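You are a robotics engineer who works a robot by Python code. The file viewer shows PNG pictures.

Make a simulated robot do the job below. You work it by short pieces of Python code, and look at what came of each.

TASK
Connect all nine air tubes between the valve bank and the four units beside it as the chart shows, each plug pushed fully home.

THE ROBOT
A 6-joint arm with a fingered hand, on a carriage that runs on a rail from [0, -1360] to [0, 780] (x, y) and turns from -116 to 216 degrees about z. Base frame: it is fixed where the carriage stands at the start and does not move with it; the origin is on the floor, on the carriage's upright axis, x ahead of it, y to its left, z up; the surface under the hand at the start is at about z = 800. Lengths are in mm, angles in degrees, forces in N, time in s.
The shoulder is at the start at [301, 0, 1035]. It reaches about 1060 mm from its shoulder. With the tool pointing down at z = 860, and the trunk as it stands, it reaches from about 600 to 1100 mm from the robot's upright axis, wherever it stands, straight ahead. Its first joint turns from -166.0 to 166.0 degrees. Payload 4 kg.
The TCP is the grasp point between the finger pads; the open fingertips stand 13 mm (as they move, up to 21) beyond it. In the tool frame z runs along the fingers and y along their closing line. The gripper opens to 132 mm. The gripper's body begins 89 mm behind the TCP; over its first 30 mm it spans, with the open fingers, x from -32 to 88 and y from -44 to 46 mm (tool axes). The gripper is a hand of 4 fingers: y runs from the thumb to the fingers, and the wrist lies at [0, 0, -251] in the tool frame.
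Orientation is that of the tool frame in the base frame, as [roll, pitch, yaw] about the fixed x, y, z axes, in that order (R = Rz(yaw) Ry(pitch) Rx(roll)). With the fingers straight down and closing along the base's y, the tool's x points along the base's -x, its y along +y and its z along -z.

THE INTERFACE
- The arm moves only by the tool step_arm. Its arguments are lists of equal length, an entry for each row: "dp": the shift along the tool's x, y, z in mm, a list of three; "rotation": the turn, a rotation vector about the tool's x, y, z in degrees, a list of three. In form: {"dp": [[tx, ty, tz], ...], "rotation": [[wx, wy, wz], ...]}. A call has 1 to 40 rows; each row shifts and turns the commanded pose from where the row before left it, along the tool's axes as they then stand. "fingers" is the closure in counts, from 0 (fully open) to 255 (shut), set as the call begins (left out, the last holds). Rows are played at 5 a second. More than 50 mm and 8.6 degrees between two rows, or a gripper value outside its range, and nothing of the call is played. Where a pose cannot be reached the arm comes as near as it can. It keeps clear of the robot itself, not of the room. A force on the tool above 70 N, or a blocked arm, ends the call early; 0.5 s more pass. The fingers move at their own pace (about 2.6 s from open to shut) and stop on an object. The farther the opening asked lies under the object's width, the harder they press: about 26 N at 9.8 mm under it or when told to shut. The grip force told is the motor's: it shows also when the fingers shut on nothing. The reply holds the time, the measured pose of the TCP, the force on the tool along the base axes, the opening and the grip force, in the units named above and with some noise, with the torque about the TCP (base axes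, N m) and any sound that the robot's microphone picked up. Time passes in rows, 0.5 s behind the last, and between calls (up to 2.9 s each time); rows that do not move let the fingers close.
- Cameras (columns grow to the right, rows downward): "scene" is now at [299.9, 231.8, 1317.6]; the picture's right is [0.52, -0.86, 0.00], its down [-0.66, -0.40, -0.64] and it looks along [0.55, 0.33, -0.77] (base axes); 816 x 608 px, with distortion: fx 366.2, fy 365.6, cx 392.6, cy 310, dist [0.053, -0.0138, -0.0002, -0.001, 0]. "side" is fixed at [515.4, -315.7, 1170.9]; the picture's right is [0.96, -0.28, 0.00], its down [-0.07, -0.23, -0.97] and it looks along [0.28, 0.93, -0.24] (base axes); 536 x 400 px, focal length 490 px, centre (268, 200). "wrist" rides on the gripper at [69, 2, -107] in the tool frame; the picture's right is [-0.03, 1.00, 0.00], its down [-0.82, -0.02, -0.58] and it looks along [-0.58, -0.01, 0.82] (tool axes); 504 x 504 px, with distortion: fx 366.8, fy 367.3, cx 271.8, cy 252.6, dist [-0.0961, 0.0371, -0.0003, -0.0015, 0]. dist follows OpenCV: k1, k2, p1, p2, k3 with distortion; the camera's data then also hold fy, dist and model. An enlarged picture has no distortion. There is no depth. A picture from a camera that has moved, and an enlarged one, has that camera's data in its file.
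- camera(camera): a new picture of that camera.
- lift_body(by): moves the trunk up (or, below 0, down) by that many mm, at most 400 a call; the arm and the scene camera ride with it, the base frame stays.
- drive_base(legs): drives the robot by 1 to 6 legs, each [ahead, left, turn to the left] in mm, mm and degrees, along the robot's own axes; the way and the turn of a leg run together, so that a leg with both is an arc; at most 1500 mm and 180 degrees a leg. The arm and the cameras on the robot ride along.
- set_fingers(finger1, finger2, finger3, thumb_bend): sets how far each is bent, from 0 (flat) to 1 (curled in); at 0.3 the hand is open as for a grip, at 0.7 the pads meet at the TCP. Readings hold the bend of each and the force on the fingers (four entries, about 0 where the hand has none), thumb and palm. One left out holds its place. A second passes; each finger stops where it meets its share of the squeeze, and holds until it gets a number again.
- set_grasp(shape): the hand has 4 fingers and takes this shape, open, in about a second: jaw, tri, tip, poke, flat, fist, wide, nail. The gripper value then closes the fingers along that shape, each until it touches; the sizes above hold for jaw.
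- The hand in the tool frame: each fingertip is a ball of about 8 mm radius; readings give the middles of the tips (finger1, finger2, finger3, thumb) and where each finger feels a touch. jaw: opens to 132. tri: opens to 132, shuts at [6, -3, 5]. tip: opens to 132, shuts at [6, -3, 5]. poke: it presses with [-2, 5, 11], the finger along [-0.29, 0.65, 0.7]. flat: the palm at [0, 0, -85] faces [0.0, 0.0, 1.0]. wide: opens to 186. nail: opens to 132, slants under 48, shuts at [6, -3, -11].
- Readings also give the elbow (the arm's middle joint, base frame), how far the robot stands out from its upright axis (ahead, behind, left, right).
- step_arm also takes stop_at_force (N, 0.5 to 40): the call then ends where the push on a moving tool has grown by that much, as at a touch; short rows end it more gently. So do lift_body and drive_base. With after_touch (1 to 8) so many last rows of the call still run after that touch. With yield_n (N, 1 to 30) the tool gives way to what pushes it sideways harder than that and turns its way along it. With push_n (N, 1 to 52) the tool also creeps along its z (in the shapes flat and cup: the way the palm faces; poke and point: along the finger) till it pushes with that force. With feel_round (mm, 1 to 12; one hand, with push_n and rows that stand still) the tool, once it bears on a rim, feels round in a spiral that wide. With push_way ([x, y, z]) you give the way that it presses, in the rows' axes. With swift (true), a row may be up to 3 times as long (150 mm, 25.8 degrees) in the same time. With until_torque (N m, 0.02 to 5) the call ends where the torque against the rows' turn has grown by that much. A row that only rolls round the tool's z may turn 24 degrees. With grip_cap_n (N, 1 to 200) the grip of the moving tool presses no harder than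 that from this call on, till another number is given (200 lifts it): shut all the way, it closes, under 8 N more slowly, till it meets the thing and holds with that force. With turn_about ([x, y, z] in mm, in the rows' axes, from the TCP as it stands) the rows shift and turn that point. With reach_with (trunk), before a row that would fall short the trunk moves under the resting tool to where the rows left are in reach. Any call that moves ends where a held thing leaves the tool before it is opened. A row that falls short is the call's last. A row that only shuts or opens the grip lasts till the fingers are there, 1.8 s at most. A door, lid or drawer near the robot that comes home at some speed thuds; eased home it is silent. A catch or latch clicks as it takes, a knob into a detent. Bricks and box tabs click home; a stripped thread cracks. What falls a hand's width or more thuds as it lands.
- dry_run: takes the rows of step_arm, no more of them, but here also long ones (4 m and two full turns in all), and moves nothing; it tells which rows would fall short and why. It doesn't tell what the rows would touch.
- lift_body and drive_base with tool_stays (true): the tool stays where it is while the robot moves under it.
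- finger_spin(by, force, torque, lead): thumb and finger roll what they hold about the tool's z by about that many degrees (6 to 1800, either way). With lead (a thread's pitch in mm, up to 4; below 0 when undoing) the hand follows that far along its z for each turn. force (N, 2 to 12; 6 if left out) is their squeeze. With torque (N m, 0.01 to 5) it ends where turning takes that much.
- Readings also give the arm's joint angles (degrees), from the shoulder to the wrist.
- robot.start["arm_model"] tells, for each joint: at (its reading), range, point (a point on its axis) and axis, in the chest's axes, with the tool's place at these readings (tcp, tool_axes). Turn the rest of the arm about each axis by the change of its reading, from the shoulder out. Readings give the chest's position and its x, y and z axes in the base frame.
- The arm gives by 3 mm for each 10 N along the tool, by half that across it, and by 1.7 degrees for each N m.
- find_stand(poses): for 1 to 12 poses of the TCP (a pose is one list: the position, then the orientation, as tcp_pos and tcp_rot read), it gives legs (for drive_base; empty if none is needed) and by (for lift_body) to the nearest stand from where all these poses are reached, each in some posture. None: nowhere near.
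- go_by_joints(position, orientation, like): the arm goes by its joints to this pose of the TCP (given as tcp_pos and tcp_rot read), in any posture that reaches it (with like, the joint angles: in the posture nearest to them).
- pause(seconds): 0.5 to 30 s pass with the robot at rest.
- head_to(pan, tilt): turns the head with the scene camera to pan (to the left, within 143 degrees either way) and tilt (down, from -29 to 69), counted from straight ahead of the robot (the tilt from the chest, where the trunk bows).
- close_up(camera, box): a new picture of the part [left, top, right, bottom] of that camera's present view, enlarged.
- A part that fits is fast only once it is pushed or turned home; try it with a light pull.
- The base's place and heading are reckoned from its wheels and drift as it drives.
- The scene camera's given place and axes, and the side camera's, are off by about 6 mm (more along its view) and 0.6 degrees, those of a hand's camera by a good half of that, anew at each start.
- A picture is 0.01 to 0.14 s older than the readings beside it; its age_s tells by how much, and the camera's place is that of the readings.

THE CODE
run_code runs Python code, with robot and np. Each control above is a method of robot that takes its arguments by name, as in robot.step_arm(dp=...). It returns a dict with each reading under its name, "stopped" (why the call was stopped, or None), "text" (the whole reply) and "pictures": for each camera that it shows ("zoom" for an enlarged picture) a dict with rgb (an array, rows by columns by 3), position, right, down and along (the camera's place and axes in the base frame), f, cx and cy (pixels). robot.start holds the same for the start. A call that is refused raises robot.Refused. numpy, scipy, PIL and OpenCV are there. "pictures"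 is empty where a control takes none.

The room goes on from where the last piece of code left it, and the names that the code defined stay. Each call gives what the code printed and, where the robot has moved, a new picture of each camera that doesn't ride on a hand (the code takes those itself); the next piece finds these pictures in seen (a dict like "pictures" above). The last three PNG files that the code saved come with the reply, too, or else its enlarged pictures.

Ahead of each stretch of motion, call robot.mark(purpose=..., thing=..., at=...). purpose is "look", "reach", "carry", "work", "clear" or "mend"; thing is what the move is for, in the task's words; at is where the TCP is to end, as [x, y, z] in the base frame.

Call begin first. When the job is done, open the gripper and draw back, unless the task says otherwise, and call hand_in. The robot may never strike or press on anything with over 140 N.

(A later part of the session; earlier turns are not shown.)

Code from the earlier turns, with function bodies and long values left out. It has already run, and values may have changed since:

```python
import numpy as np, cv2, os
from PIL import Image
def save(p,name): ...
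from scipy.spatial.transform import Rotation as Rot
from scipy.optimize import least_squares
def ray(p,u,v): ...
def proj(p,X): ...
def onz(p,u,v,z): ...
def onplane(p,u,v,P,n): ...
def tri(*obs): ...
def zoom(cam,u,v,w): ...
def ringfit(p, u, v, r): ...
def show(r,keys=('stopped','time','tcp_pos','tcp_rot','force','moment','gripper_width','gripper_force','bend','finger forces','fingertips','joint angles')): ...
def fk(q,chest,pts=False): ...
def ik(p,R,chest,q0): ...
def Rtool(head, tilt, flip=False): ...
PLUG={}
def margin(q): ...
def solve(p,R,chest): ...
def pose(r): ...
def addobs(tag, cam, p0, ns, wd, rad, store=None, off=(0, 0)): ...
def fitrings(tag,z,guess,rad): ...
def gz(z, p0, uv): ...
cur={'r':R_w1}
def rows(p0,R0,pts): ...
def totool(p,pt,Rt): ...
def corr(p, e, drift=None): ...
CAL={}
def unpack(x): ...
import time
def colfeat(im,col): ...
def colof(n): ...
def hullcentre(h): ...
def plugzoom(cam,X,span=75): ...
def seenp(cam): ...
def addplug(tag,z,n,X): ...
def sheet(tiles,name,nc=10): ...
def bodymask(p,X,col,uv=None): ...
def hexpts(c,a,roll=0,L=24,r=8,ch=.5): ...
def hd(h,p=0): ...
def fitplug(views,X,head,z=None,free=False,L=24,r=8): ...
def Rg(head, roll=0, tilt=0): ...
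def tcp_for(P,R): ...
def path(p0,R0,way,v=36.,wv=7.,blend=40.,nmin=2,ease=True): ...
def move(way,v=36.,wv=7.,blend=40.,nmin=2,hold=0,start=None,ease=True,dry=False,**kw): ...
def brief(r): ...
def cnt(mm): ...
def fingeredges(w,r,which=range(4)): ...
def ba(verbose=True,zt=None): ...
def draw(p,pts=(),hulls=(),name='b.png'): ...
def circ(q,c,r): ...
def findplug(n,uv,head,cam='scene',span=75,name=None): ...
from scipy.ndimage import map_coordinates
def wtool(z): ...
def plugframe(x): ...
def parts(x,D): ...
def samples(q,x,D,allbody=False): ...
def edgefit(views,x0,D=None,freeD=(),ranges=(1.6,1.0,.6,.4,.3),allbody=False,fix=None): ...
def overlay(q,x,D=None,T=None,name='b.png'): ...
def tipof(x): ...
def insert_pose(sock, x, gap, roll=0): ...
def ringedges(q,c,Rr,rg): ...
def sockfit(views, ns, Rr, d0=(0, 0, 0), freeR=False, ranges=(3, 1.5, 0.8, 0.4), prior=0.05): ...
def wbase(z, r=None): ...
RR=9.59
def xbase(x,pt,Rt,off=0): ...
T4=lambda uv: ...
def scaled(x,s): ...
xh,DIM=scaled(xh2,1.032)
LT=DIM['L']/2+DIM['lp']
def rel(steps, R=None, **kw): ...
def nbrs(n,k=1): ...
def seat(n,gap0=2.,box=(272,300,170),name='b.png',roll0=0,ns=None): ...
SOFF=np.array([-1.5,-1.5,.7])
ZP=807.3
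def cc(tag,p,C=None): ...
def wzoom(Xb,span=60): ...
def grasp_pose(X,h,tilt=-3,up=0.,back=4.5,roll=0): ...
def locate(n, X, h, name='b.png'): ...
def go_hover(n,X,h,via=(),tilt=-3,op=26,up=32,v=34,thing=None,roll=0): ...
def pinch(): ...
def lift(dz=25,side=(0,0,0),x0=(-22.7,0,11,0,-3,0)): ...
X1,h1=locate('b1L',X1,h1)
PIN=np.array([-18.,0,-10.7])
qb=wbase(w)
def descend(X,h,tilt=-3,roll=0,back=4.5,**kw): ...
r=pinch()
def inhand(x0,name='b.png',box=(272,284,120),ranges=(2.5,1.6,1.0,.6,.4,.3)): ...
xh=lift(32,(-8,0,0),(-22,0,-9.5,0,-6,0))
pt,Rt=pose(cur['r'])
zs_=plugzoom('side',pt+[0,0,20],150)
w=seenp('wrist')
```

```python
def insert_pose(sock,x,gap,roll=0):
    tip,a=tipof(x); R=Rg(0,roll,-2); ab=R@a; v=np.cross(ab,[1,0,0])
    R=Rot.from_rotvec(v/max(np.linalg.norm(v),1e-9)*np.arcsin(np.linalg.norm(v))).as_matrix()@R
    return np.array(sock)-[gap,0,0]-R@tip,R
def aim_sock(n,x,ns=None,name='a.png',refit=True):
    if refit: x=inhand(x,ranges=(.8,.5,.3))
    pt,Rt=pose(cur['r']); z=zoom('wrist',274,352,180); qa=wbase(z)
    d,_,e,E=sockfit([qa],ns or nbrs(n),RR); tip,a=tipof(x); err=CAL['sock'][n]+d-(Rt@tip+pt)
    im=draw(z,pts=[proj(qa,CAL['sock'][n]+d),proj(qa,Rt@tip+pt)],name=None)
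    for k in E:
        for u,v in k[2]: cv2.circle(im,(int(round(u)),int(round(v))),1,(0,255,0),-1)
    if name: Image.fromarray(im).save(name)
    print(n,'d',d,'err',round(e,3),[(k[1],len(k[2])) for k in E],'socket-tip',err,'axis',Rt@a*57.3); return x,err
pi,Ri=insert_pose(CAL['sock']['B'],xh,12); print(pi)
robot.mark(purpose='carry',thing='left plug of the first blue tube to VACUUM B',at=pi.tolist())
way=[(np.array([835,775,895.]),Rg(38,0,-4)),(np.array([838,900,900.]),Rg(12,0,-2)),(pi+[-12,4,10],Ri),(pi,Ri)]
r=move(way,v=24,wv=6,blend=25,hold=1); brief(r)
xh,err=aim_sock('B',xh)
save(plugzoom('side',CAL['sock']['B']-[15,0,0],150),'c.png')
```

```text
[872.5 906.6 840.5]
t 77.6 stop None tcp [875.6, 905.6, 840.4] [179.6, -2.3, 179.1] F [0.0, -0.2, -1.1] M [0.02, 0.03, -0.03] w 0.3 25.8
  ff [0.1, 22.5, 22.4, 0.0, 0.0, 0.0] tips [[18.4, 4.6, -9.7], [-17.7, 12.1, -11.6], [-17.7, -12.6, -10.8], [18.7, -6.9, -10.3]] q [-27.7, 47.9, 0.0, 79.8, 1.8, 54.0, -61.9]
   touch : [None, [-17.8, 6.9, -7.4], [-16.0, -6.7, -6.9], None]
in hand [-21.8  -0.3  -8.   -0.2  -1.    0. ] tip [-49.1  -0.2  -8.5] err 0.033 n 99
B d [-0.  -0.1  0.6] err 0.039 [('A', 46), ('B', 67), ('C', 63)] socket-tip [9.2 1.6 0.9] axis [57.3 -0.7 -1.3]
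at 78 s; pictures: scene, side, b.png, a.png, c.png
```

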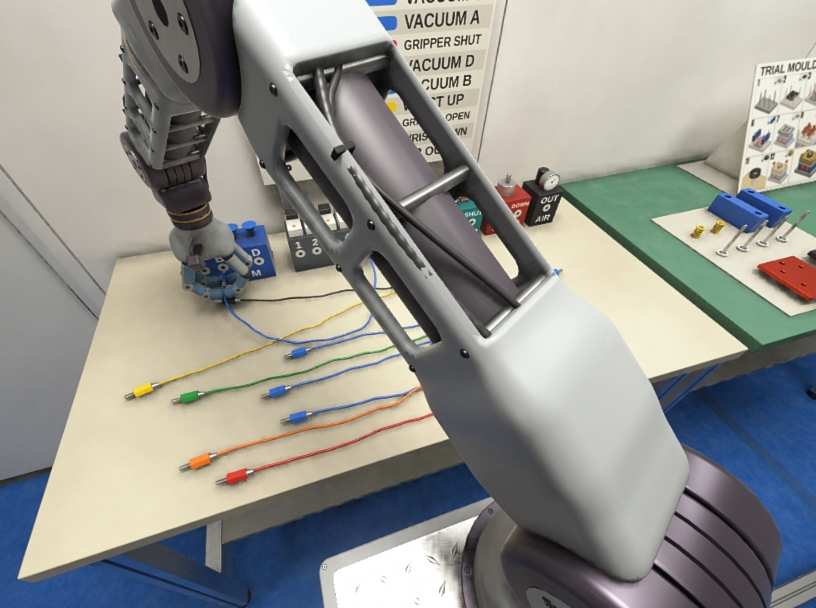

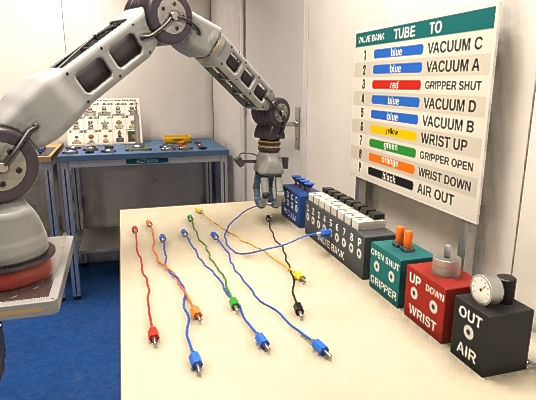

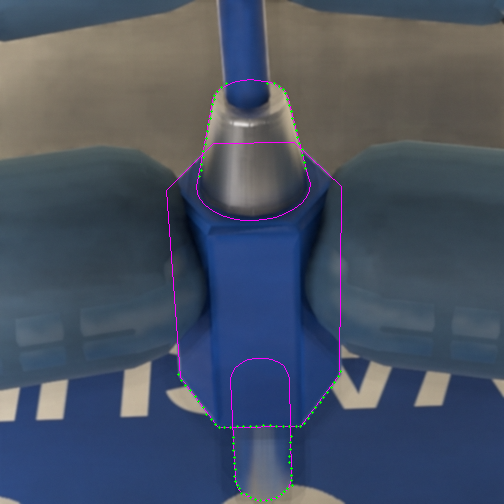

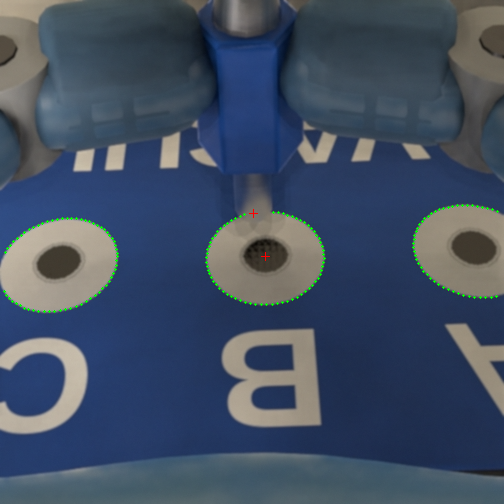

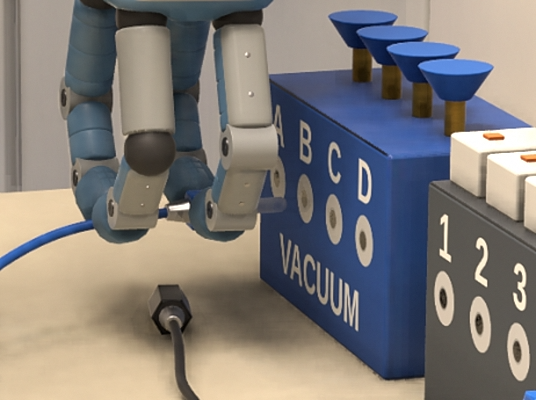

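```python
def sidecheck(n,x,err,ns,name='c.png'):
    pt,Rt=pose(cur['r']); tip,a=tipof(x)
    z=plugzoom('side',CAL['sock'][n]-[15,0,0],90); q=cc('side',z); ds,_,e,E=sockfit([q],ns,RR,prior=.3)
    off=CAL['sock'][n]+ds-(Rt@tip+pt+err); u,v=proj(q,CAL['sock'][n]+ds-[8,0,0]); s=q['f']/np.linalg.norm(CAL['sock'][n]-q['position'])
    R_=int(22*s); x0,y0=int(u)-R_,int(v)-int(R_*.7); k=420/(2*R_)
    im=cv2.resize(np.asarray(z['rgb']).astype(np.uint8)[max(y0,0):y0+int(1.4*R_),max(x0,0):x0+2*R_],None,fx=k,fy=k,interpolation=cv2.INTER_CUBIC)
    im=np.clip(im.astype(float)*1.4,0,255).astype(np.uint8); T=lambda uv:(np.array(uv)-[max(x0,0),max(y0,0)]+.5)*k-.5
    for P in parts(x,DIM).values(): cv2.polylines(im,[np.round(T(cv2.convexHull(proj(q,P@Rt.T+pt+off).astype(np.float32))[:,0])).astype(np.int32)],True,(255,0,255),1)
    cv2.drawMarker(im,tuple(int(a) for a in T(proj(q,CAL['sock'][n]+ds))),(255,0,0),cv2.MARKER_CROSS,12,1)
    Image.fromarray(im).save(name); print('side',ds,round(e,3),'px/mm',round(s*k,1))
sidecheck('B',xh,err,['B','C','D'])
```

```text
side [-0.  -0.6 -0.1] 0.009 px/mm 9.6
at 78 s; pictures: c.png
```

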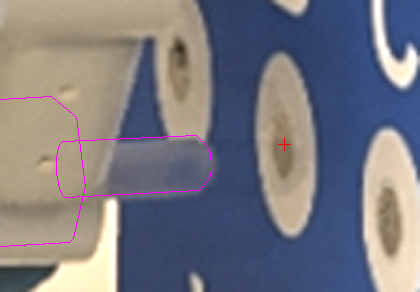

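```python
def push_home(n,err,thing,F=17):
    pt,Rt=pose(cur['r']); robot.mark(purpose='work',thing=thing,at=(pt+err+[DIM['lp'],0,0]).tolist())
    first=err-[3.,0,0]
    r=rel([first*.55,first*.45]+[[1.6,0,0]]*3+[[2.2,0,0]]*4+[[1.6,0,0]]*7,stop_at_force=F)
    adv=np.array(r['tcp_pos'])-pt
    print('push: adv',adv,'want',round(err[0]+DIM['lp'],1),'F',r['force'],'heard',r.get('heard'),'stop',(r['stopped'] or 'None')[:18],'ff',r['finger forces']); return r
def tug(thing):
    p=np.array(cur['r']['tcp_pos']); F0=cur['r']['force'][0]; robot.mark(purpose='work',thing='light pull on '+thing,at=(p-[2,0,0]).tolist())
    back=max(0,-F0)*.36+2.0
    r=rel([[-back/2,0,0]]*2+[[0,0,0]]*2)
    print('tug: moved',np.array(r['tcp_pos'])-p,'F',r.get('mean force'),'heard',r.get('heard')); return r
def gapof(n,ns=None,name='b.png',box=(274,318,170),x0=None):
    # gap between the plug's shoulder and the socket face, the plug taken on the socket's axis
    z=zoom('wrist',*box); pt,Rt=pose(cur['r']); qa=wbase(z); q=wtool(z)
    d,_,e,E=sockfit([qa],ns or nbrs(n),RR,ranges=(2,1.2,.7,.4)); Sx=CAL['sock'][n]+d
    im=np.asarray(z['rgb']).astype(np.float32); a=Rt.T@[1,0,0]; roll=cur.get('roll',0)
    best=[]
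    D=dict(DIM); D['lp']=1.1
    def xof(g): return np.r_[Rt.T@(Sx-[g+DIM['L']/2,0,0]-pt),-np.degrees(np.arcsin(a[1])),np.degrees(np.arcsin(a[2])),roll]
    imb=cv2.GaussianBlur(im,(0,0),1.)
    for g in np.arange(-1.5,12,.1):
        x=xof(g); Pp=parts(x,D); sm=[s for s in samples(q,x,D) if s[0]!='pin']
        uv=proj(q,np.array([Pp[k][i]*(1-t)+Pp[k][j]*t for k,i,j,t,n_ in sm])); N=np.array([s[4] for s in sm])
        V=[np.stack([map_coordinates(imb[...,c],[(uv+N*o)[:,1],(uv+N*o)[:,0]],order=1,mode='nearest') for c in range(3)],-1) for o in(-1.5,1.5)]
        best.append((np.sqrt(np.linalg.norm(V[0]-V[1],axis=1)).mean(),g))
    g=max(best)[1]; overlay(q,xof(g),D,name=name); print(n,'gap',round(g,1),'d',d,round(e,3)); return g
r=push_home('B',err,'push the blue plug home in VACUUM B')
if r.get('heard'): tug('the blue plug in VACUUM B')
gapof('B')
```

```text
push: adv [22.7  1.8 -0.2] want 24.5 F [-2.5, 1.2, -0.1] heard snap stop stopped in row 16: ff [0.0, 24.4, 23.3, 0.0, 0.0, 0.1]
tug: moved [-0.3 -0.1  0.1] F [4.94, 2.5, -1.17] heard None
B gap -0.1 d [-1.6  0.7 -1.4] 0.037
at 82 s; pictures: scene, side, b.png
```

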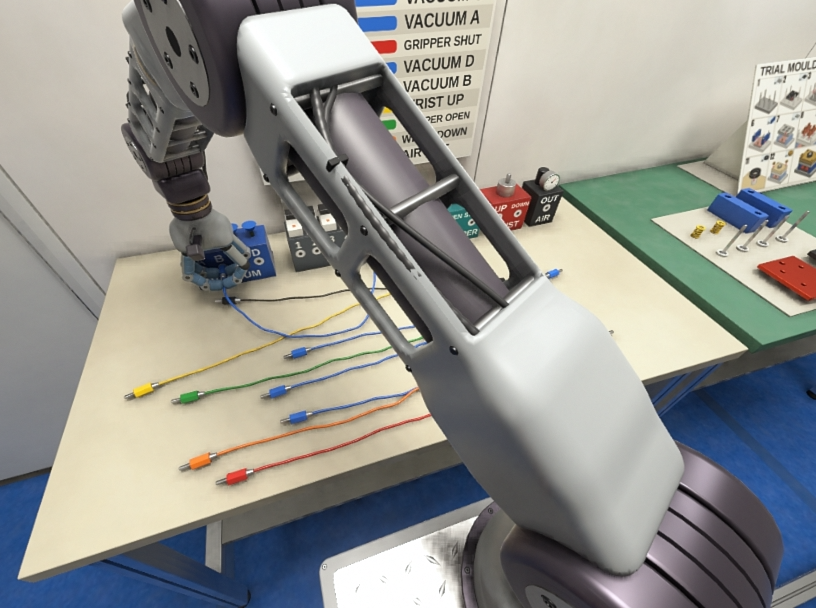

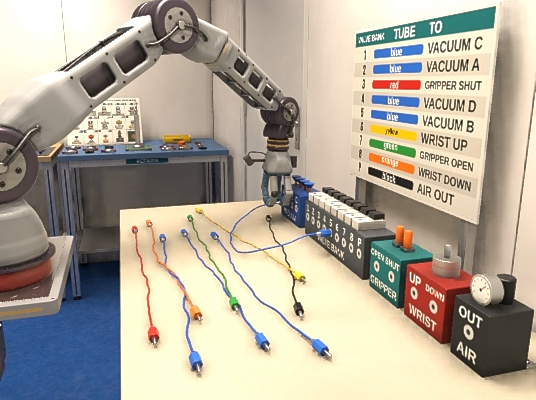

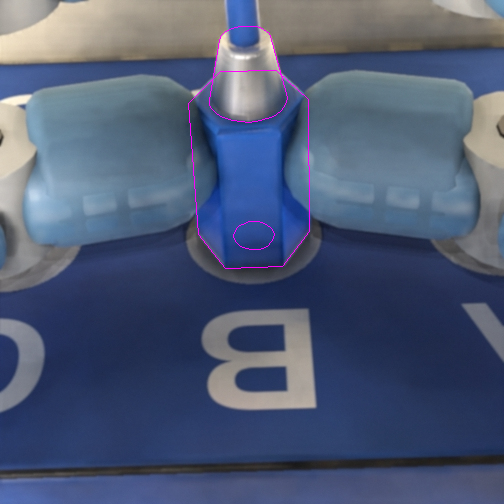

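```python
def leave(up=26,back=6):
    # first waypoints after a release: wait for the fingers, then out along the fingers
    p,R=pose(cur['r']); return p,R,[(p-R[:,2]*up-[back,0,0],R)]
def go_next(n,X,h,via=(),tilt=-3,op=23,up=34,v=34,thing=None,release=True,wv=7):
    p0,R0=pose(cur['r']); ph,Rh=grasp_pose(X,h,tilt,up)
    if release:
        robot.mark(purpose='clear',thing=cur.get('thing','plug'),at=(p0-R0[:,2]*22-[4,0,0]).tolist())
        u=-R0[:,2]; b=np.array([-1.,0,0])
        r=rel([[0,0,0],[0,0,0],u*3,u*8+b,u*11+b*3],fingers=cnt(op))
        if r['stopped'] or np.linalg.norm(r['force'])>3: brief(r); return None
    robot.mark(purpose='reach',thing=thing or n,at=(ph-[0,0,up]).tolist()); cur['thing']=thing or n
    p0,R0=pose(cur['r'])
    way=([(p0+[-18,0,22],R0)] if release else [])+list(via)+[(ph+[0,0,16],Rh),(ph,Rh)]
    r=move(way,v=v,wv=wv,blend=26,hold=1); print('hover',r['tcp_pos'],r['tcp_rot'],r['stopped'],'F',r['force'],'w',r['gripper_width'],'q',r['joint angles'])
    return locate(n,X,h)
def plugat(n): X,h=PLUG[n]; return np.r_[CAL['plug'][n][:2]+SOFF[:2],ZP],h
X,h=plugat('yellowR'); cur['thing']='blue plug in VACUUM B'
X,h=go_next('yellowR',X,h,via=[(np.array([850,800,892.]),Rg(-20,0,-3)),(np.array([826,600,885.]),Rg(-72,0,-3))],thing='right plug of the yellow tube')
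save(seenp('wrist'),'a.png')
```

```text
hover [818.0, 523.7, 835.3] [179.7, -2.9, 94.1] None F [0.0, -0.1, -0.8] w 23.8 q [9.2, 33.6, 0.0, 110.2, 4.9, 36.7, -16.7]
yellowR hull [822.1 503.2 807.3] -86.0 | edges [822.1 503.7 808.2] on table [822.2 503.2 807.3] head -85.1 pitch -2.2 roll 0.7 err 0.048
at 89 s; pictures: scene, side, b.png, a.png
```

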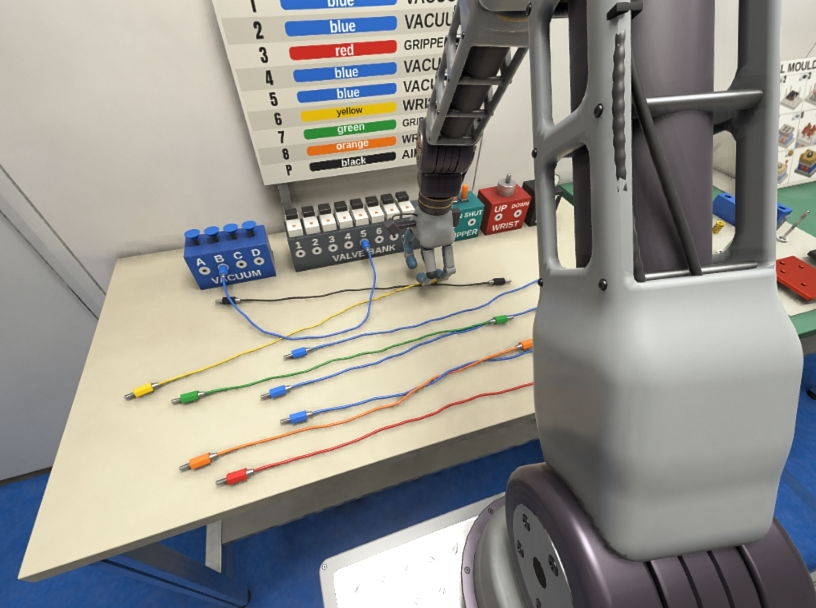

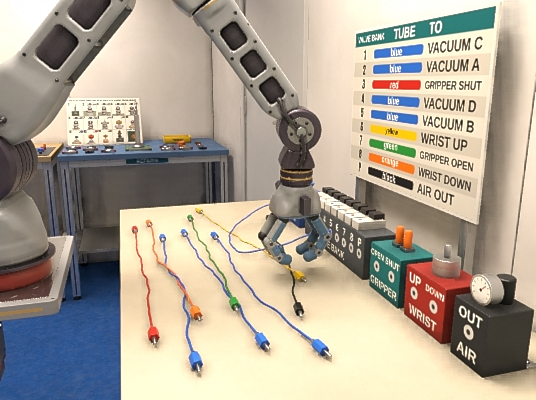

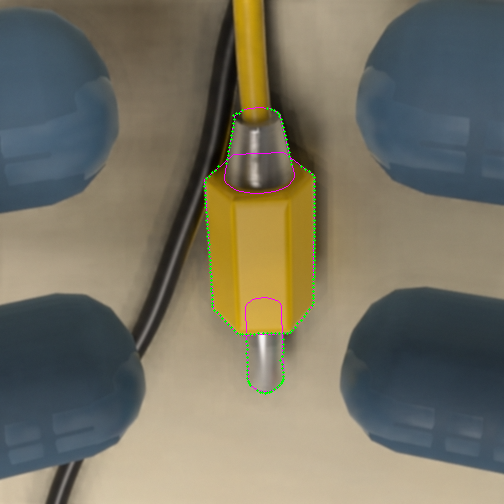

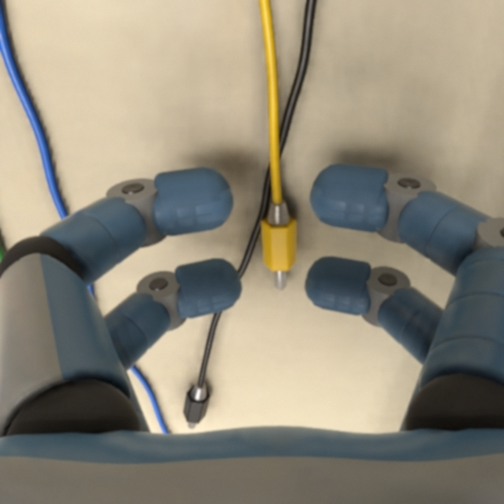

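```python
R=Rg(h); r=descend(X-1.2*R[:,1],h,-3,back=5.5); pinch()
save(zoom('wrist',272,265,190),'a.png')
robot.mark(purpose='carry',thing='right plug of the yellow tube to valve port 6',at=[872,586,840])
xh=lift(30,(0,4,0),(-23,0,-8,0,-2,0)); save(seenp('wrist'),'c.png')
```

```text
down: [817.9, 527.7, 798.2] pinch z 807.9 F [-0.1, 0.1, 0.0] touch [None, None, [-22.9, -14.9, -3.5], None] stop stopped in row 13:
shut: [818.3, 527.6, 798.5] F [-0.6, -0.1, 1.8] ff [0.0, 20.8, 19.6, 0.0] g 26.0 tips [[-18.2, 10.3, -14.3], [-17.6, -13.6, -12.4]] touch [None, [-17.5, 6.1, -12.1], [-17.4, -9.0, -10.9], None]
lift: [819.1, 532.2, 828.4] F [0.2, 0.0, -0.7] ff [0.0, 20.8, 19.7, 0.1] tips [[-18.2, 10.3, -14.3], [-17.6, -13.6, -12.4]] touch [None, [-17.9, 6.0, -12.5], [-17.0, -8.2, -10.1], None] None None
in hand [-15.7  -1.1 -21.1  -0.2  12.1  34.7] tip [-42.3  -1.  -15.4] err 0.081 n 70
at 95 s; pictures: scene, side, a.png, b.png, c.png
```

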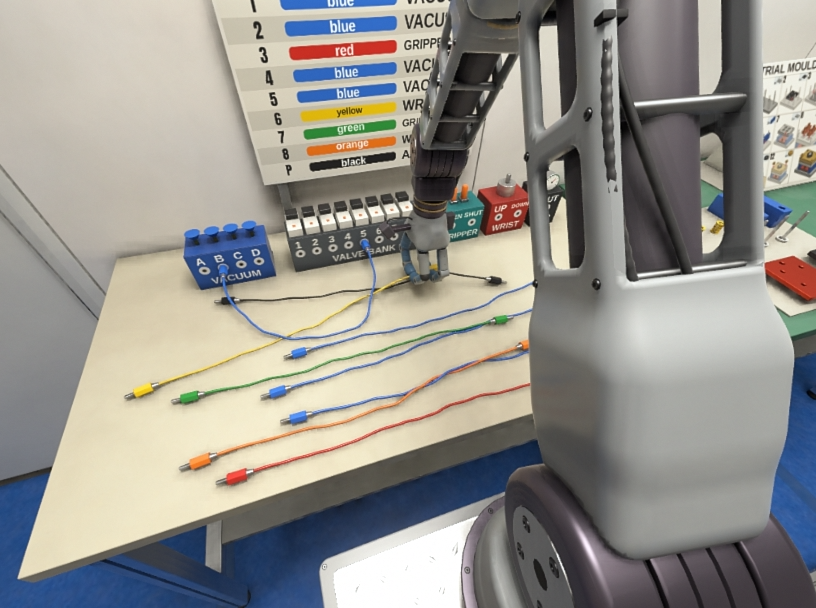

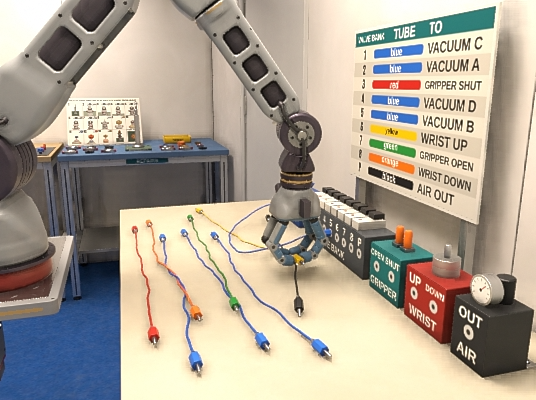

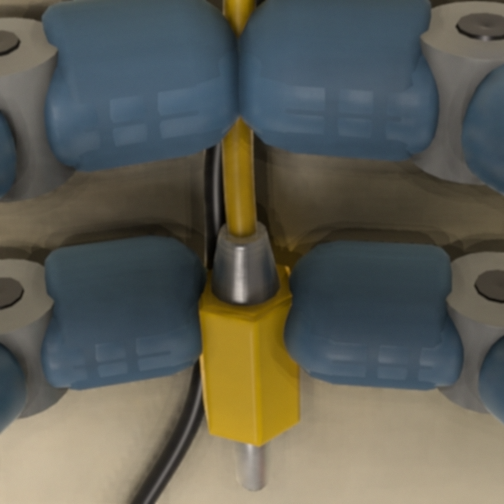

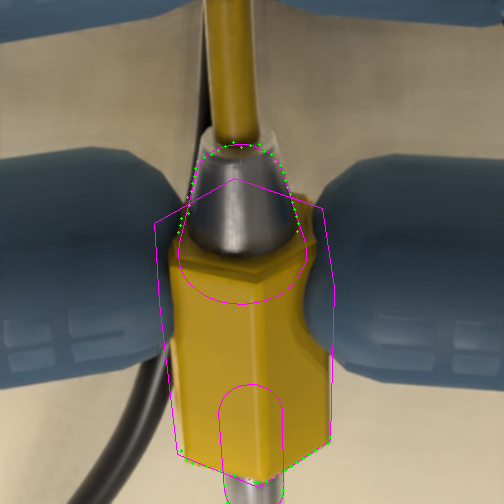

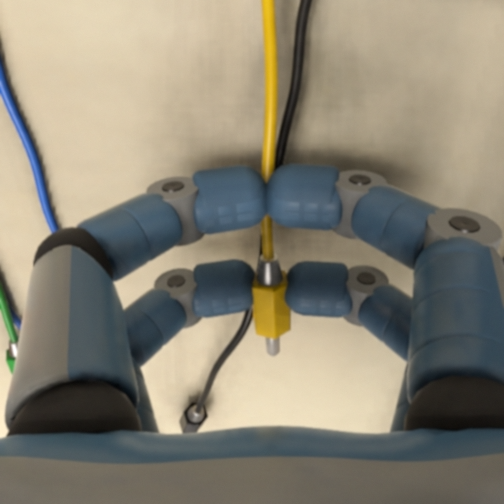

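```python
pt,Rt=pose(cur['r']); brief(cur['r'])
save(plugzoom('side',pt+Rt@[-10,0,0],110),'a.png'); save(plugzoom('scene',pt+Rt@[0,0,0],150),'b.png')
```

```text
t 95.0 stop None tcp [819.1, 532.2, 828.4] [-179.9, -3.0, 94.6] F [0.2, 0.0, -0.7] M [-0.02, -0.01, -0.02] w 2.1 26.3
  ff [0.0, 20.8, 19.7, 0.1, 0.1, 0.0] tips [[18.3, 5.0, -10.7], [-18.2, 10.3, -14.3], [-17.6, -13.6, -12.4], [17.8, -8.7, -10.6]] q [8.3, 34.5, 0.0, 109.8, 5.0, 36.5, -16.3]
   touch : [None, [-17.9, 6.0, -12.5], [-17.0, -8.2, -10.1], None]
at 95 s; pictures: a.png, b.png
```

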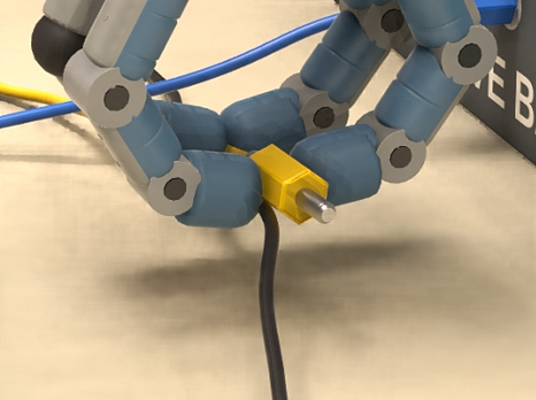

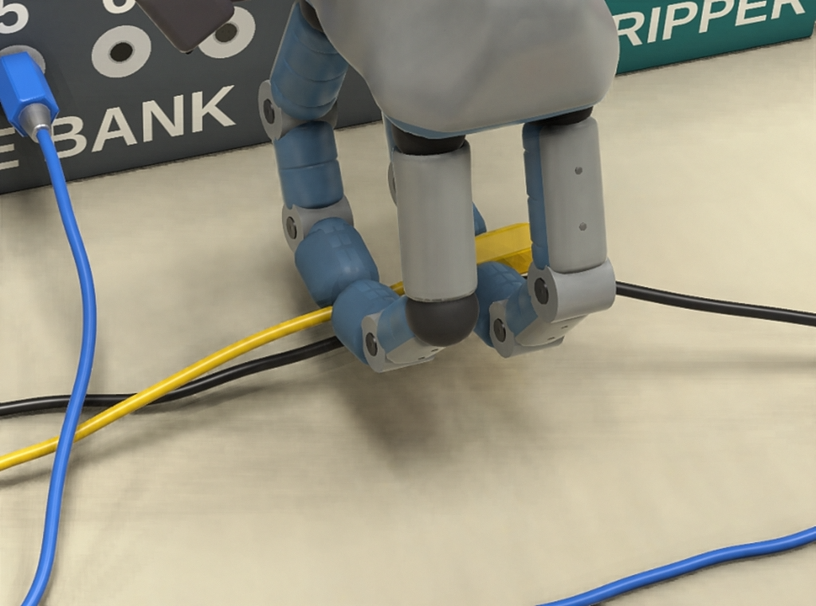

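```python
robot.mark(purpose='mend',thing='free the black tube from the yellow plug',at=[824,532,799])
r=rel([[2,0,-5],[2,0,-5],[2,0,-5],[0,0,-5],[0,0,-4]]+[[0,0,-1.8]]*6,stop_at_force=2.5); print(r['tcp_pos'],r['stopped'])
r=rel([[0,0,0]]*3+[[0,0,3],[0,0,5],[0,0,4]],fingers=cnt(25)); brief(r)
pt,Rt=pose(r); X=pt+Rt@[-23.5,0,0]; X[2]=ZP
X,h=locate('yellowR',X,h); save(seenp('wrist'),'a.png')
```

```text
[825.6, 531.7, 799.1] stopped in row 10: the force on the tool changed by as much as was asked; the commanded pose now lies on the row's line, as far along as the tool got
t 99.9 stop None tcp [825.2, 532.5, 809.9] [-179.9, -3.0, 94.6] F [-0.4, 0.4, 0.1] M [0.02, 0.02, 0.02] w 25.7 0.1
  ff [0.1, 0.0, 0.0, 0.1, 0.0, 0.1] tips [[18.1, 21.1, -9.6], [-17.5, 21.0, -10.2], [-18.4, -21.3, -10.7], [18.4, -20.8, -11.2]] q [8.3, 36.9, 0.0, 108.9, 5.2, 35.1, -16.6]
yellowR hull [827.6 507.8 807.3] -85.4 | edges [827.6 509.2 809. ] on table [827.7 507.9 807.3] head -84.7 pitch -4.0 roll 0.1 err 0.06
at 100 s; pictures: scene, side, b.png, a.png
```

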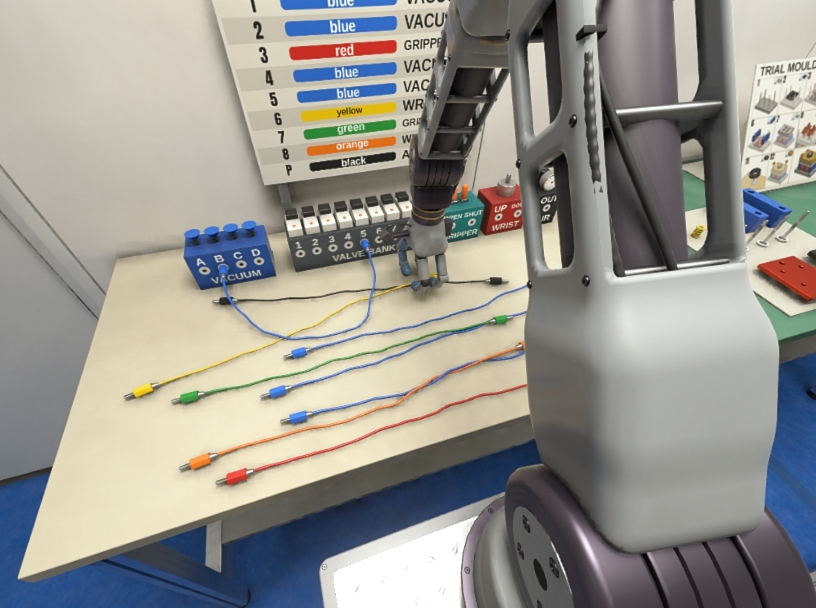

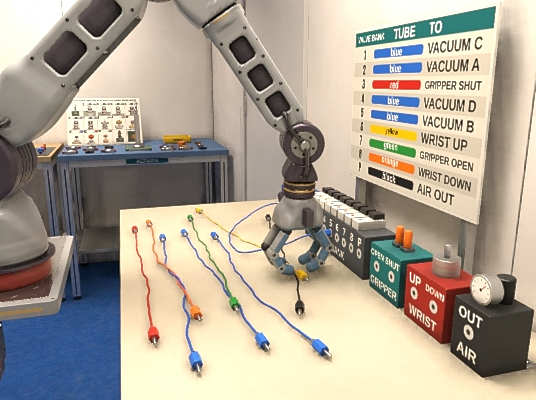

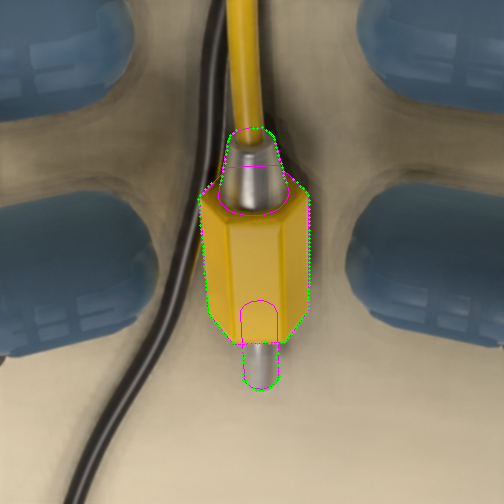

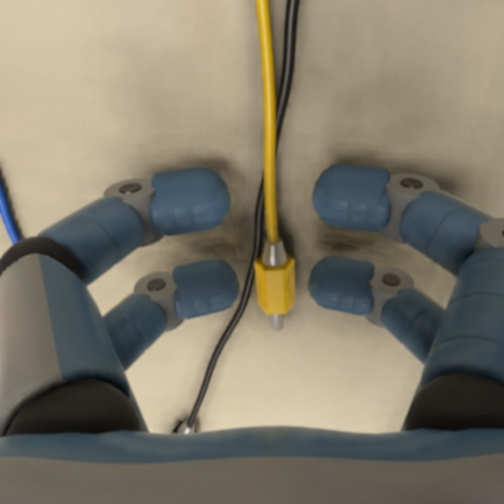

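```python
robot.mark(purpose='mend',thing='right plug of the yellow tube, higher grip',at=[825,532,802])
pt,Rt=pose(cur['r']); p,R=grasp_pose(X,h,-3,0,back=5.5); dxy=np.r_[(p-pt)[:2],0]; print(dxy)
r=rel([dxy+[0,0,-4.3],[0,0,-4.0]]); print(r['tcp_pos'],r['force']); pinch()
save(zoom('wrist',272,265,190),'a.png')
robot.mark(purpose='carry',thing='right plug of the yellow tube to valve port 6',at=[872,586,840])
def inhand(x0,name='b.png',box=(272,292,130),ranges=(2.5,1.6,1.0,.6,.4,.3),rolls=(0,)):
    z=zoom('wrist',*box); q=wtool(z); out=[]
    for ro in rolls:
        x,D,e,T=edgefit([q],np.array(x0,float)+[0,0,0,0,0,ro],ranges=ranges); out.append((e,x,D,T))
    e,x,D,T=min(out,key=lambda o:o[0]); overlay(q,x,D,T[0],name); c,a,s,u=plugframe(x); tip=c+a*LT
    print('in hand',np.round(x,1),'tip',tip,'err',round(e,3),'n',len(T[0][1])); return x
xh=lift(26,(0,4,0),(-23,0,-7,0,-2,0)); save(seenp('wrist'),'c.png')
```

```text
[0.2 0.  0. ]
[824.9, 532.3, 803.0] [0.7, -0.3, 0.6]
shut: [824.9, 532.3, 803.4] F [-0.9, 0.0, 0.4] ff [0.0, 7.6, 7.8, 0.1] g 11.3 tips [[-17.8, 11.8, -10.8], [-18.4, -13.9, -11.3]] touch [None, [-18.4, 7.6, -6.2], [-16.4, -7.0, -6.1], None]
lift: [824.8, 536.2, 829.8] F [0.1, 0.2, -0.1] ff [0.1, 16.7, 16.9, 0.1] tips [[-17.8, 11.8, -10.8], [-18.4, -13.9, -11.3]] touch [None, [-19.4, 7.2, -5.3], [-18.3, -7.4, -5.1], None] None None
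in hand [-34.5  -0.6   3.4  -0.5  -3.4   0.4] tip [-61.7  -0.4   1.7] err 0.067 n 105
at 105 s; pictures: scene, side, a.png, b.png, c.png
```

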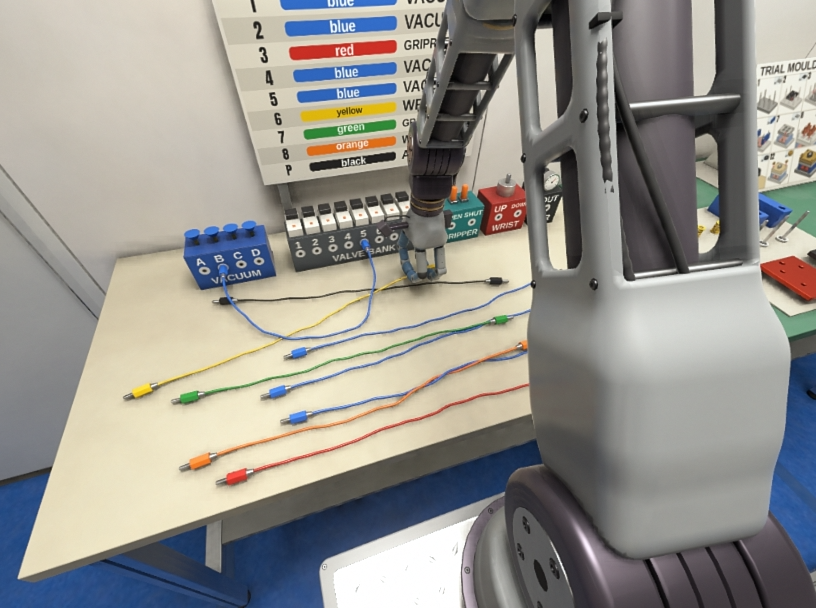

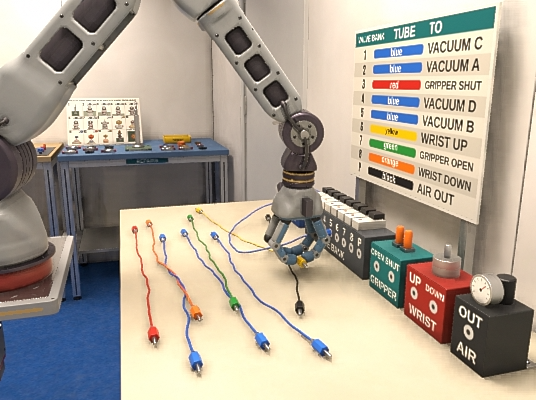

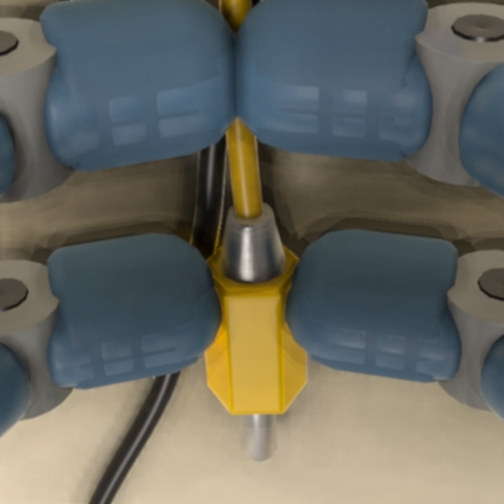

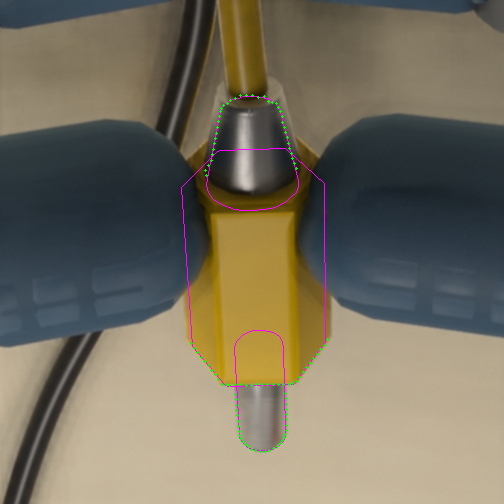

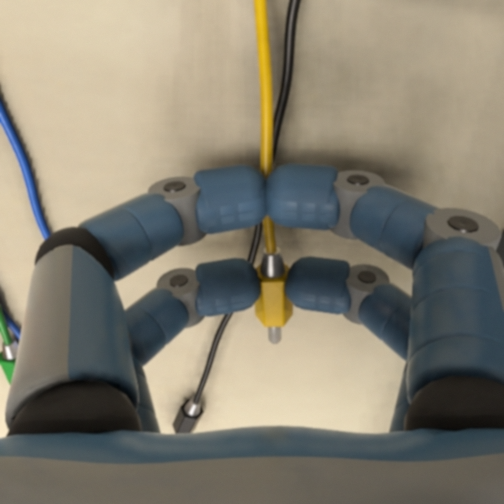

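```python
def edgescore(q,x,D,allbody=True):
    im=cv2.GaussianBlur(np.asarray(q['rgb']).astype(np.float32),(0,0),1.); H,W=im.shape[:2]
    Pp=parts(x,D); sm=samples(q,x,D,False); sc=q['f']/np.linalg.norm(x[:3]-q['position'])
    uv=proj(q,np.array([Pp[k][i]*(1-t)+Pp[k][j]*t for k,i,j,t,n in sm])); N=np.array([s[4] for s in sm]); K=np.array([s[0] for s in sm])
    def g(o0):
        V=[np.stack([map_coordinates(im[...,c],[(uv+N*o)[:,1],(uv+N*o)[:,0]],order=1,mode='nearest') for c in range(3)],-1) for o in(o0-1.,o0+1.)]
        return np.linalg.norm(V[0]-V[1],axis=1)
    g0=g(0); ok=(g0>3)&(g0>=g(2.5))&(g0>=g(-2.5))
    return [float(ok[K==k].mean()) if (K==k).any() else 0. for k in('body','pin','cone')]
def inhand(x0,name='b.png',box=(272,292,130),ranges=None,rolls=(0,),wide=False):
    z=zoom('wrist',*box); q=wtool(z); out=[]; x0=np.array(x0,float); o=q['position']
    starts=[]
    if ranges is None:
        t=cur['r'].get('touch'); tz=[p[2] for p in (t or [])[1:3] if p]; 
        if len(tz)==2: x0[2]=np.mean(tz)
        for ro in rolls:
            for dx in (-2,0,2):
                for dz in (-1.5,1.5): starts.append((x0+[dx,0,dz,0,0,ro],(1.2,.8,.5,.35,.3)))
    else: starts=[(x0,ranges)]
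    for s,rg in starts:
        try: x,D,e,T=edgefit([q],s,ranges=rg,fix=np.array([.02,.02,.1,.01,.03,.01]))
        except Exception: continue
        sc=edgescore(q,x,D); out.append((-(1.5*sc[0]+sc[1]+.6*sc[2])+.03*abs(x[2]-x0[2]),e,x,D,T,sc))
    _,e,x,D,T,sc=min(out,key=lambda o:o[0]); overlay(q,x,D,T[0],name); c,a,s,u=plugframe(x); tip=c+a*LT
    print('in hand',np.round(x,1),'tip',tip,'err',round(e,3),'edges',np.round(sc,2)*100); return x
t0=time.time(); xh=inhand((-23,0,-5,0,-2,0)); print(time.time()-t0)
pt,Rt=pose(cur['r']); zs_=plugzoom('side',pt+Rt@[-30,0,-5],70); overlay(totool(cc('side',zs_),pt,Rt),xh,name='a.png');
```

```text
in hand [-24.9  -0.3  -5.5  -0.3  -1.2  -0.1] tip [-52.2  -0.2  -6.1] err 0.028 edges [100.  90.  67.]
4.7829859256744385
at 105 s; pictures: b.png, a.png
```

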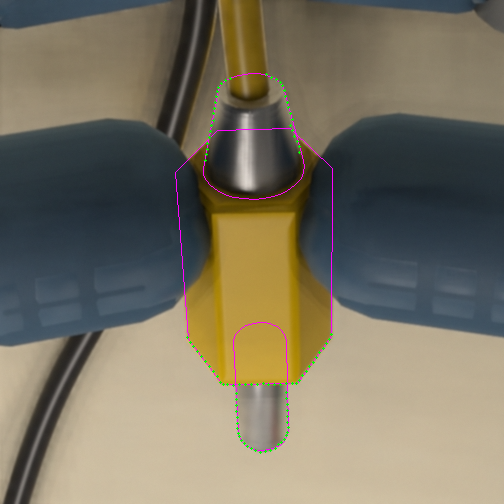

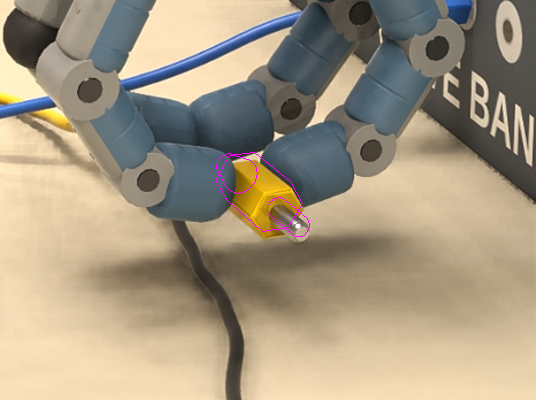

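```python
def carry(n,x,via,roll,thing,v=26,wv=6.5,gap=13,app=(-12,0,8)):
    pi,Ri=insert_pose(CAL['sock'][n],x,gap,roll); robot.mark(purpose='carry',thing=thing,at=pi.tolist()); cur['thing']=thing
    r=move(list(via)+[(pi+app,Ri),(pi,Ri)],v=v,wv=wv,blend=24,hold=1)
    print('carried',r['tcp_pos'],r['tcp_rot'],r['stopped'],'F',r['force'],'ff',r['finger forces'][:4],'q',r['joint angles'],r.get('heard'))
    cur['roll']=x[5]; return r
carry('6',xh,[(np.array([832,556,858.]),Rg(-55,-8,-2))],-20,'right plug of the yellow tube to valve port 6',v=20)
xh,err=aim_sock('6',xh,ns=['6','7'])
sidecheck('6',xh,err,['8','P'])
```

```text
carried [827.0, 543.2, 839.6] [177.0, -3.2, 106.7] stopped in row 5: the held thing left the tool; the commanded pose is now the measured one F [1.0, 0.0, 0.4] ff [0.0, 23.8, 23.8, 0.0] q [7.5, 33.1, 0.0, 110.2, 7.1, 35.5, -29.5] None
in hand [-27.5  -0.4  -3.3  -0.4  -1.4  -0.6] tip [-54.8  -0.2  -4. ] err 0.039 edges [94. 87. 38.]
6 d [0. 0. 0.] err 0.0 [] socket-tip [92.  95.2  6.8] axis [ 16.7 -54.8  -1.8]
side [ 0.2 -0.1 -0.2] 0.005 px/mm 9.6
at 106 s; pictures: scene, side, b.png, a.png, c.png
```

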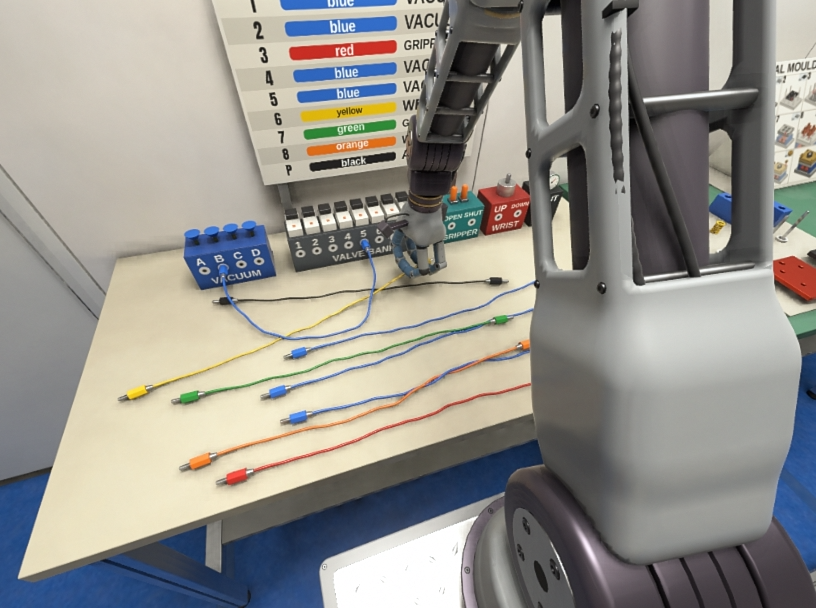

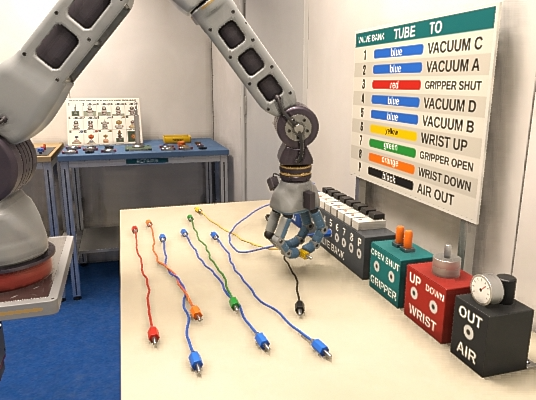

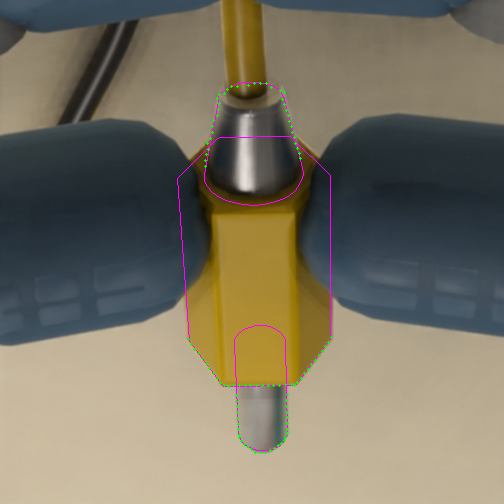

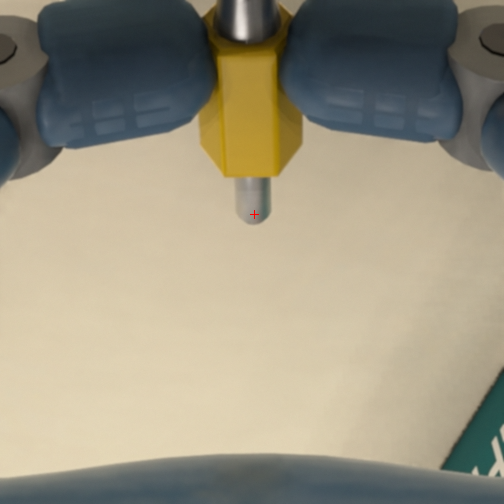

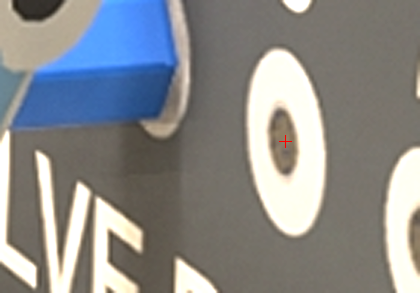

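```python
print(cur['r']['gripper_width'],cur['r']['fingertips'],cur['r'].get('touch'))
WK={'body':1.,'pin':.5,'cone':.2}
def isfinger(px):
    R,G,B=px[...,0],px[...,1],px[...,2]; return (B>R*1.18)&(G>R*1.1)&(G>B*.66)&(B>G*1.05)
def edgefit(views,x0,D=None,freeD=(),ranges=(1.6,1.0,.6,.4,.3),allbody=True,fix=None):
    D=dict(D or DIM); x=np.array(x0,float); q=views[0]
    im=cv2.GaussianBlur(np.asarray(q['rgb']).astype(np.float32),(0,0),1.0); H,W=im.shape[:2]
    fm=cv2.morphologyEx(isfinger(im).astype(np.uint8),cv2.MORPH_OPEN,np.ones((9,9),np.uint8)); fm=cv2.dilate(fm,np.ones((9,9),np.uint8))
    for rg in ranges:
        sm=samples(q,x,D,True); Pp=parts(x,D); sc=q['f']/np.linalg.norm(x[:3]-q['position'])
        uv=proj(q,np.array([Pp[k][i]*(1-t)+Pp[k][j]*t for k,i,j,t,n in sm])); N=np.array([s[4] for s in sm])
        o=np.arange(-rg*sc*1.5,rg*sc*1.5+.01,.25); G=uv[:,None]+N[:,None]*o[None,:,None]
        V=np.stack([map_coordinates(im[...,c],[G[...,1],G[...,0]],order=1,mode='nearest') for c in range(3)],-1)
        g=np.linalg.norm(cv2.GaussianBlur(np.gradient(V,axis=1),(7,1),1.5),axis=2); b=(g*np.exp(-.5*(o/(rg*sc))**2)).argmax(1)
        tg=uv+N*o[b][:,None]; ii=np.clip(np.round(tg).astype(int),0,[W-1,H-1])
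        ok=(g[np.arange(len(b)),b]>.6)&(b>0)&(b<len(o)-1)&(fm[ii[:,1],ii[:,0]]==0)&(tg.min(1)>1)&(tg[:,0]<W-2)&(tg[:,1]<H-2)
        sm=[s for s,k in zip(sm,ok) if k]; tg=tg[ok]; N=N[ok]; wg=np.array([WK[s[0]] for s in sm])
        def f(y):
            Pp=parts(y,D); uv=proj(q,np.array([Pp[k][i]*(1-t)+Pp[k][j]*t for k,i,j,t,n in sm])); e=((uv-tg)*N).sum(1)/sc; s=rg/3
            return np.r_[wg*np.sign(e)*s*np.sqrt(np.log1p((e/s)**2)),(y-np.array(x0))*(fix if fix is not None else np.array([.02,.02,.02,.01,.01,.01]))]
        s=least_squares(f,x); x=s.x
    return x,D,float(np.median(np.abs(s.fun[:-6]/wg))),[(q,sm,tg,N,sc)]
xa=inhand((-24,0,-5,0,-2,0))
def aim_sock(n,x,ns=None,name='a.png',refit=True):
    if refit:
        q=wtool(zoom('wrist',272,292,130)); x2,D,e,T=edgefit([q],x,ranges=(.7,.4,.3),fix=np.array([.02,.02,1.,.02,.15,.02])); overlay(q,x2,D,T[0],'b.png')
        print('refit',np.round(x2,1),'tip moved',tipof(x2)[0]-tipof(x)[0],round(e,3),np.round(edgescore(q,x2,D),2)*100); x=x2
    pt,Rt=pose(cur['r']); z=zoom('wrist',274,345,190); qa=wbase(z)
    d,_,e,E=sockfit([qa],ns or nbrs(n),RR); tip,a=tipof(x); err=CAL['sock'][n]+d-(Rt@tip+pt)
    im=draw(z,pts=[proj(qa,CAL['sock'][n]+d),proj(qa,Rt@tip+pt)],name=None)
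    for k in E:
        for u,v in k[2]: cv2.circle(im,(int(round(u)),int(round(v))),1,(0,255,0),-1)
    if name: Image.fromarray(im).save(name)
    print(n,'d',d,'err',round(e,3),[(k[1],len(k[2])) for k in E],'socket-tip',err,'axis',Rt@a*57.3); return x,err
xh=xa
r=carry('6',xh,[(np.array([834,560,858.]),Rg(-48,-9,-2))],-20,'right plug of the yellow tube to valve port 6',v=20)
if not r['stopped']:
    xh,err=aim_sock('6',xh,ns=['6','7']); sidecheck('6',xh,err,['8','P'])
```

```text
0.0 [[18.0, 2.0, -10.9], [-17.8, 11.8, -10.8], [-18.5, -12.4, -10.9], [17.6, -5.8, -10.7]] [None, [-17.9, 6.7, -5.1], [-17.9, -7.2, -4.8], None]
in hand [-24.8  -0.3  -5.8  -0.2  -0.8  -0.6] tip [-52.   -0.2  -6.2] err 0.027 edges [100.  87.  38.]
carried [869.7, 589.6, 842.9] [160.3, -0.7, -179.7] None F [0.0, -0.6, 0.1] ff [0.0, 25.0, 25.1, 0.0] q [9.2, 39.5, 0.0, 99.4, 26.6, 48.1, -117.9] None
refit [-25.   -0.4  -5.9  -0.2  -1.1  -0. ] tip moved [-0.2 -0.1 -0.2] 0.047 [94. 80. 64.]
6 d [0.4 1.1 0.5] err 0.036 [('6', 69), ('7', 72)] socket-tip [12.8 -0.7 -0.4] axis [57.3  0.1  0.4]
side [ 0.2 -0.  -0.2] 0.006 px/mm 9.6
at 110 s; pictures: scene, side, b.png, a.png, c.png
```

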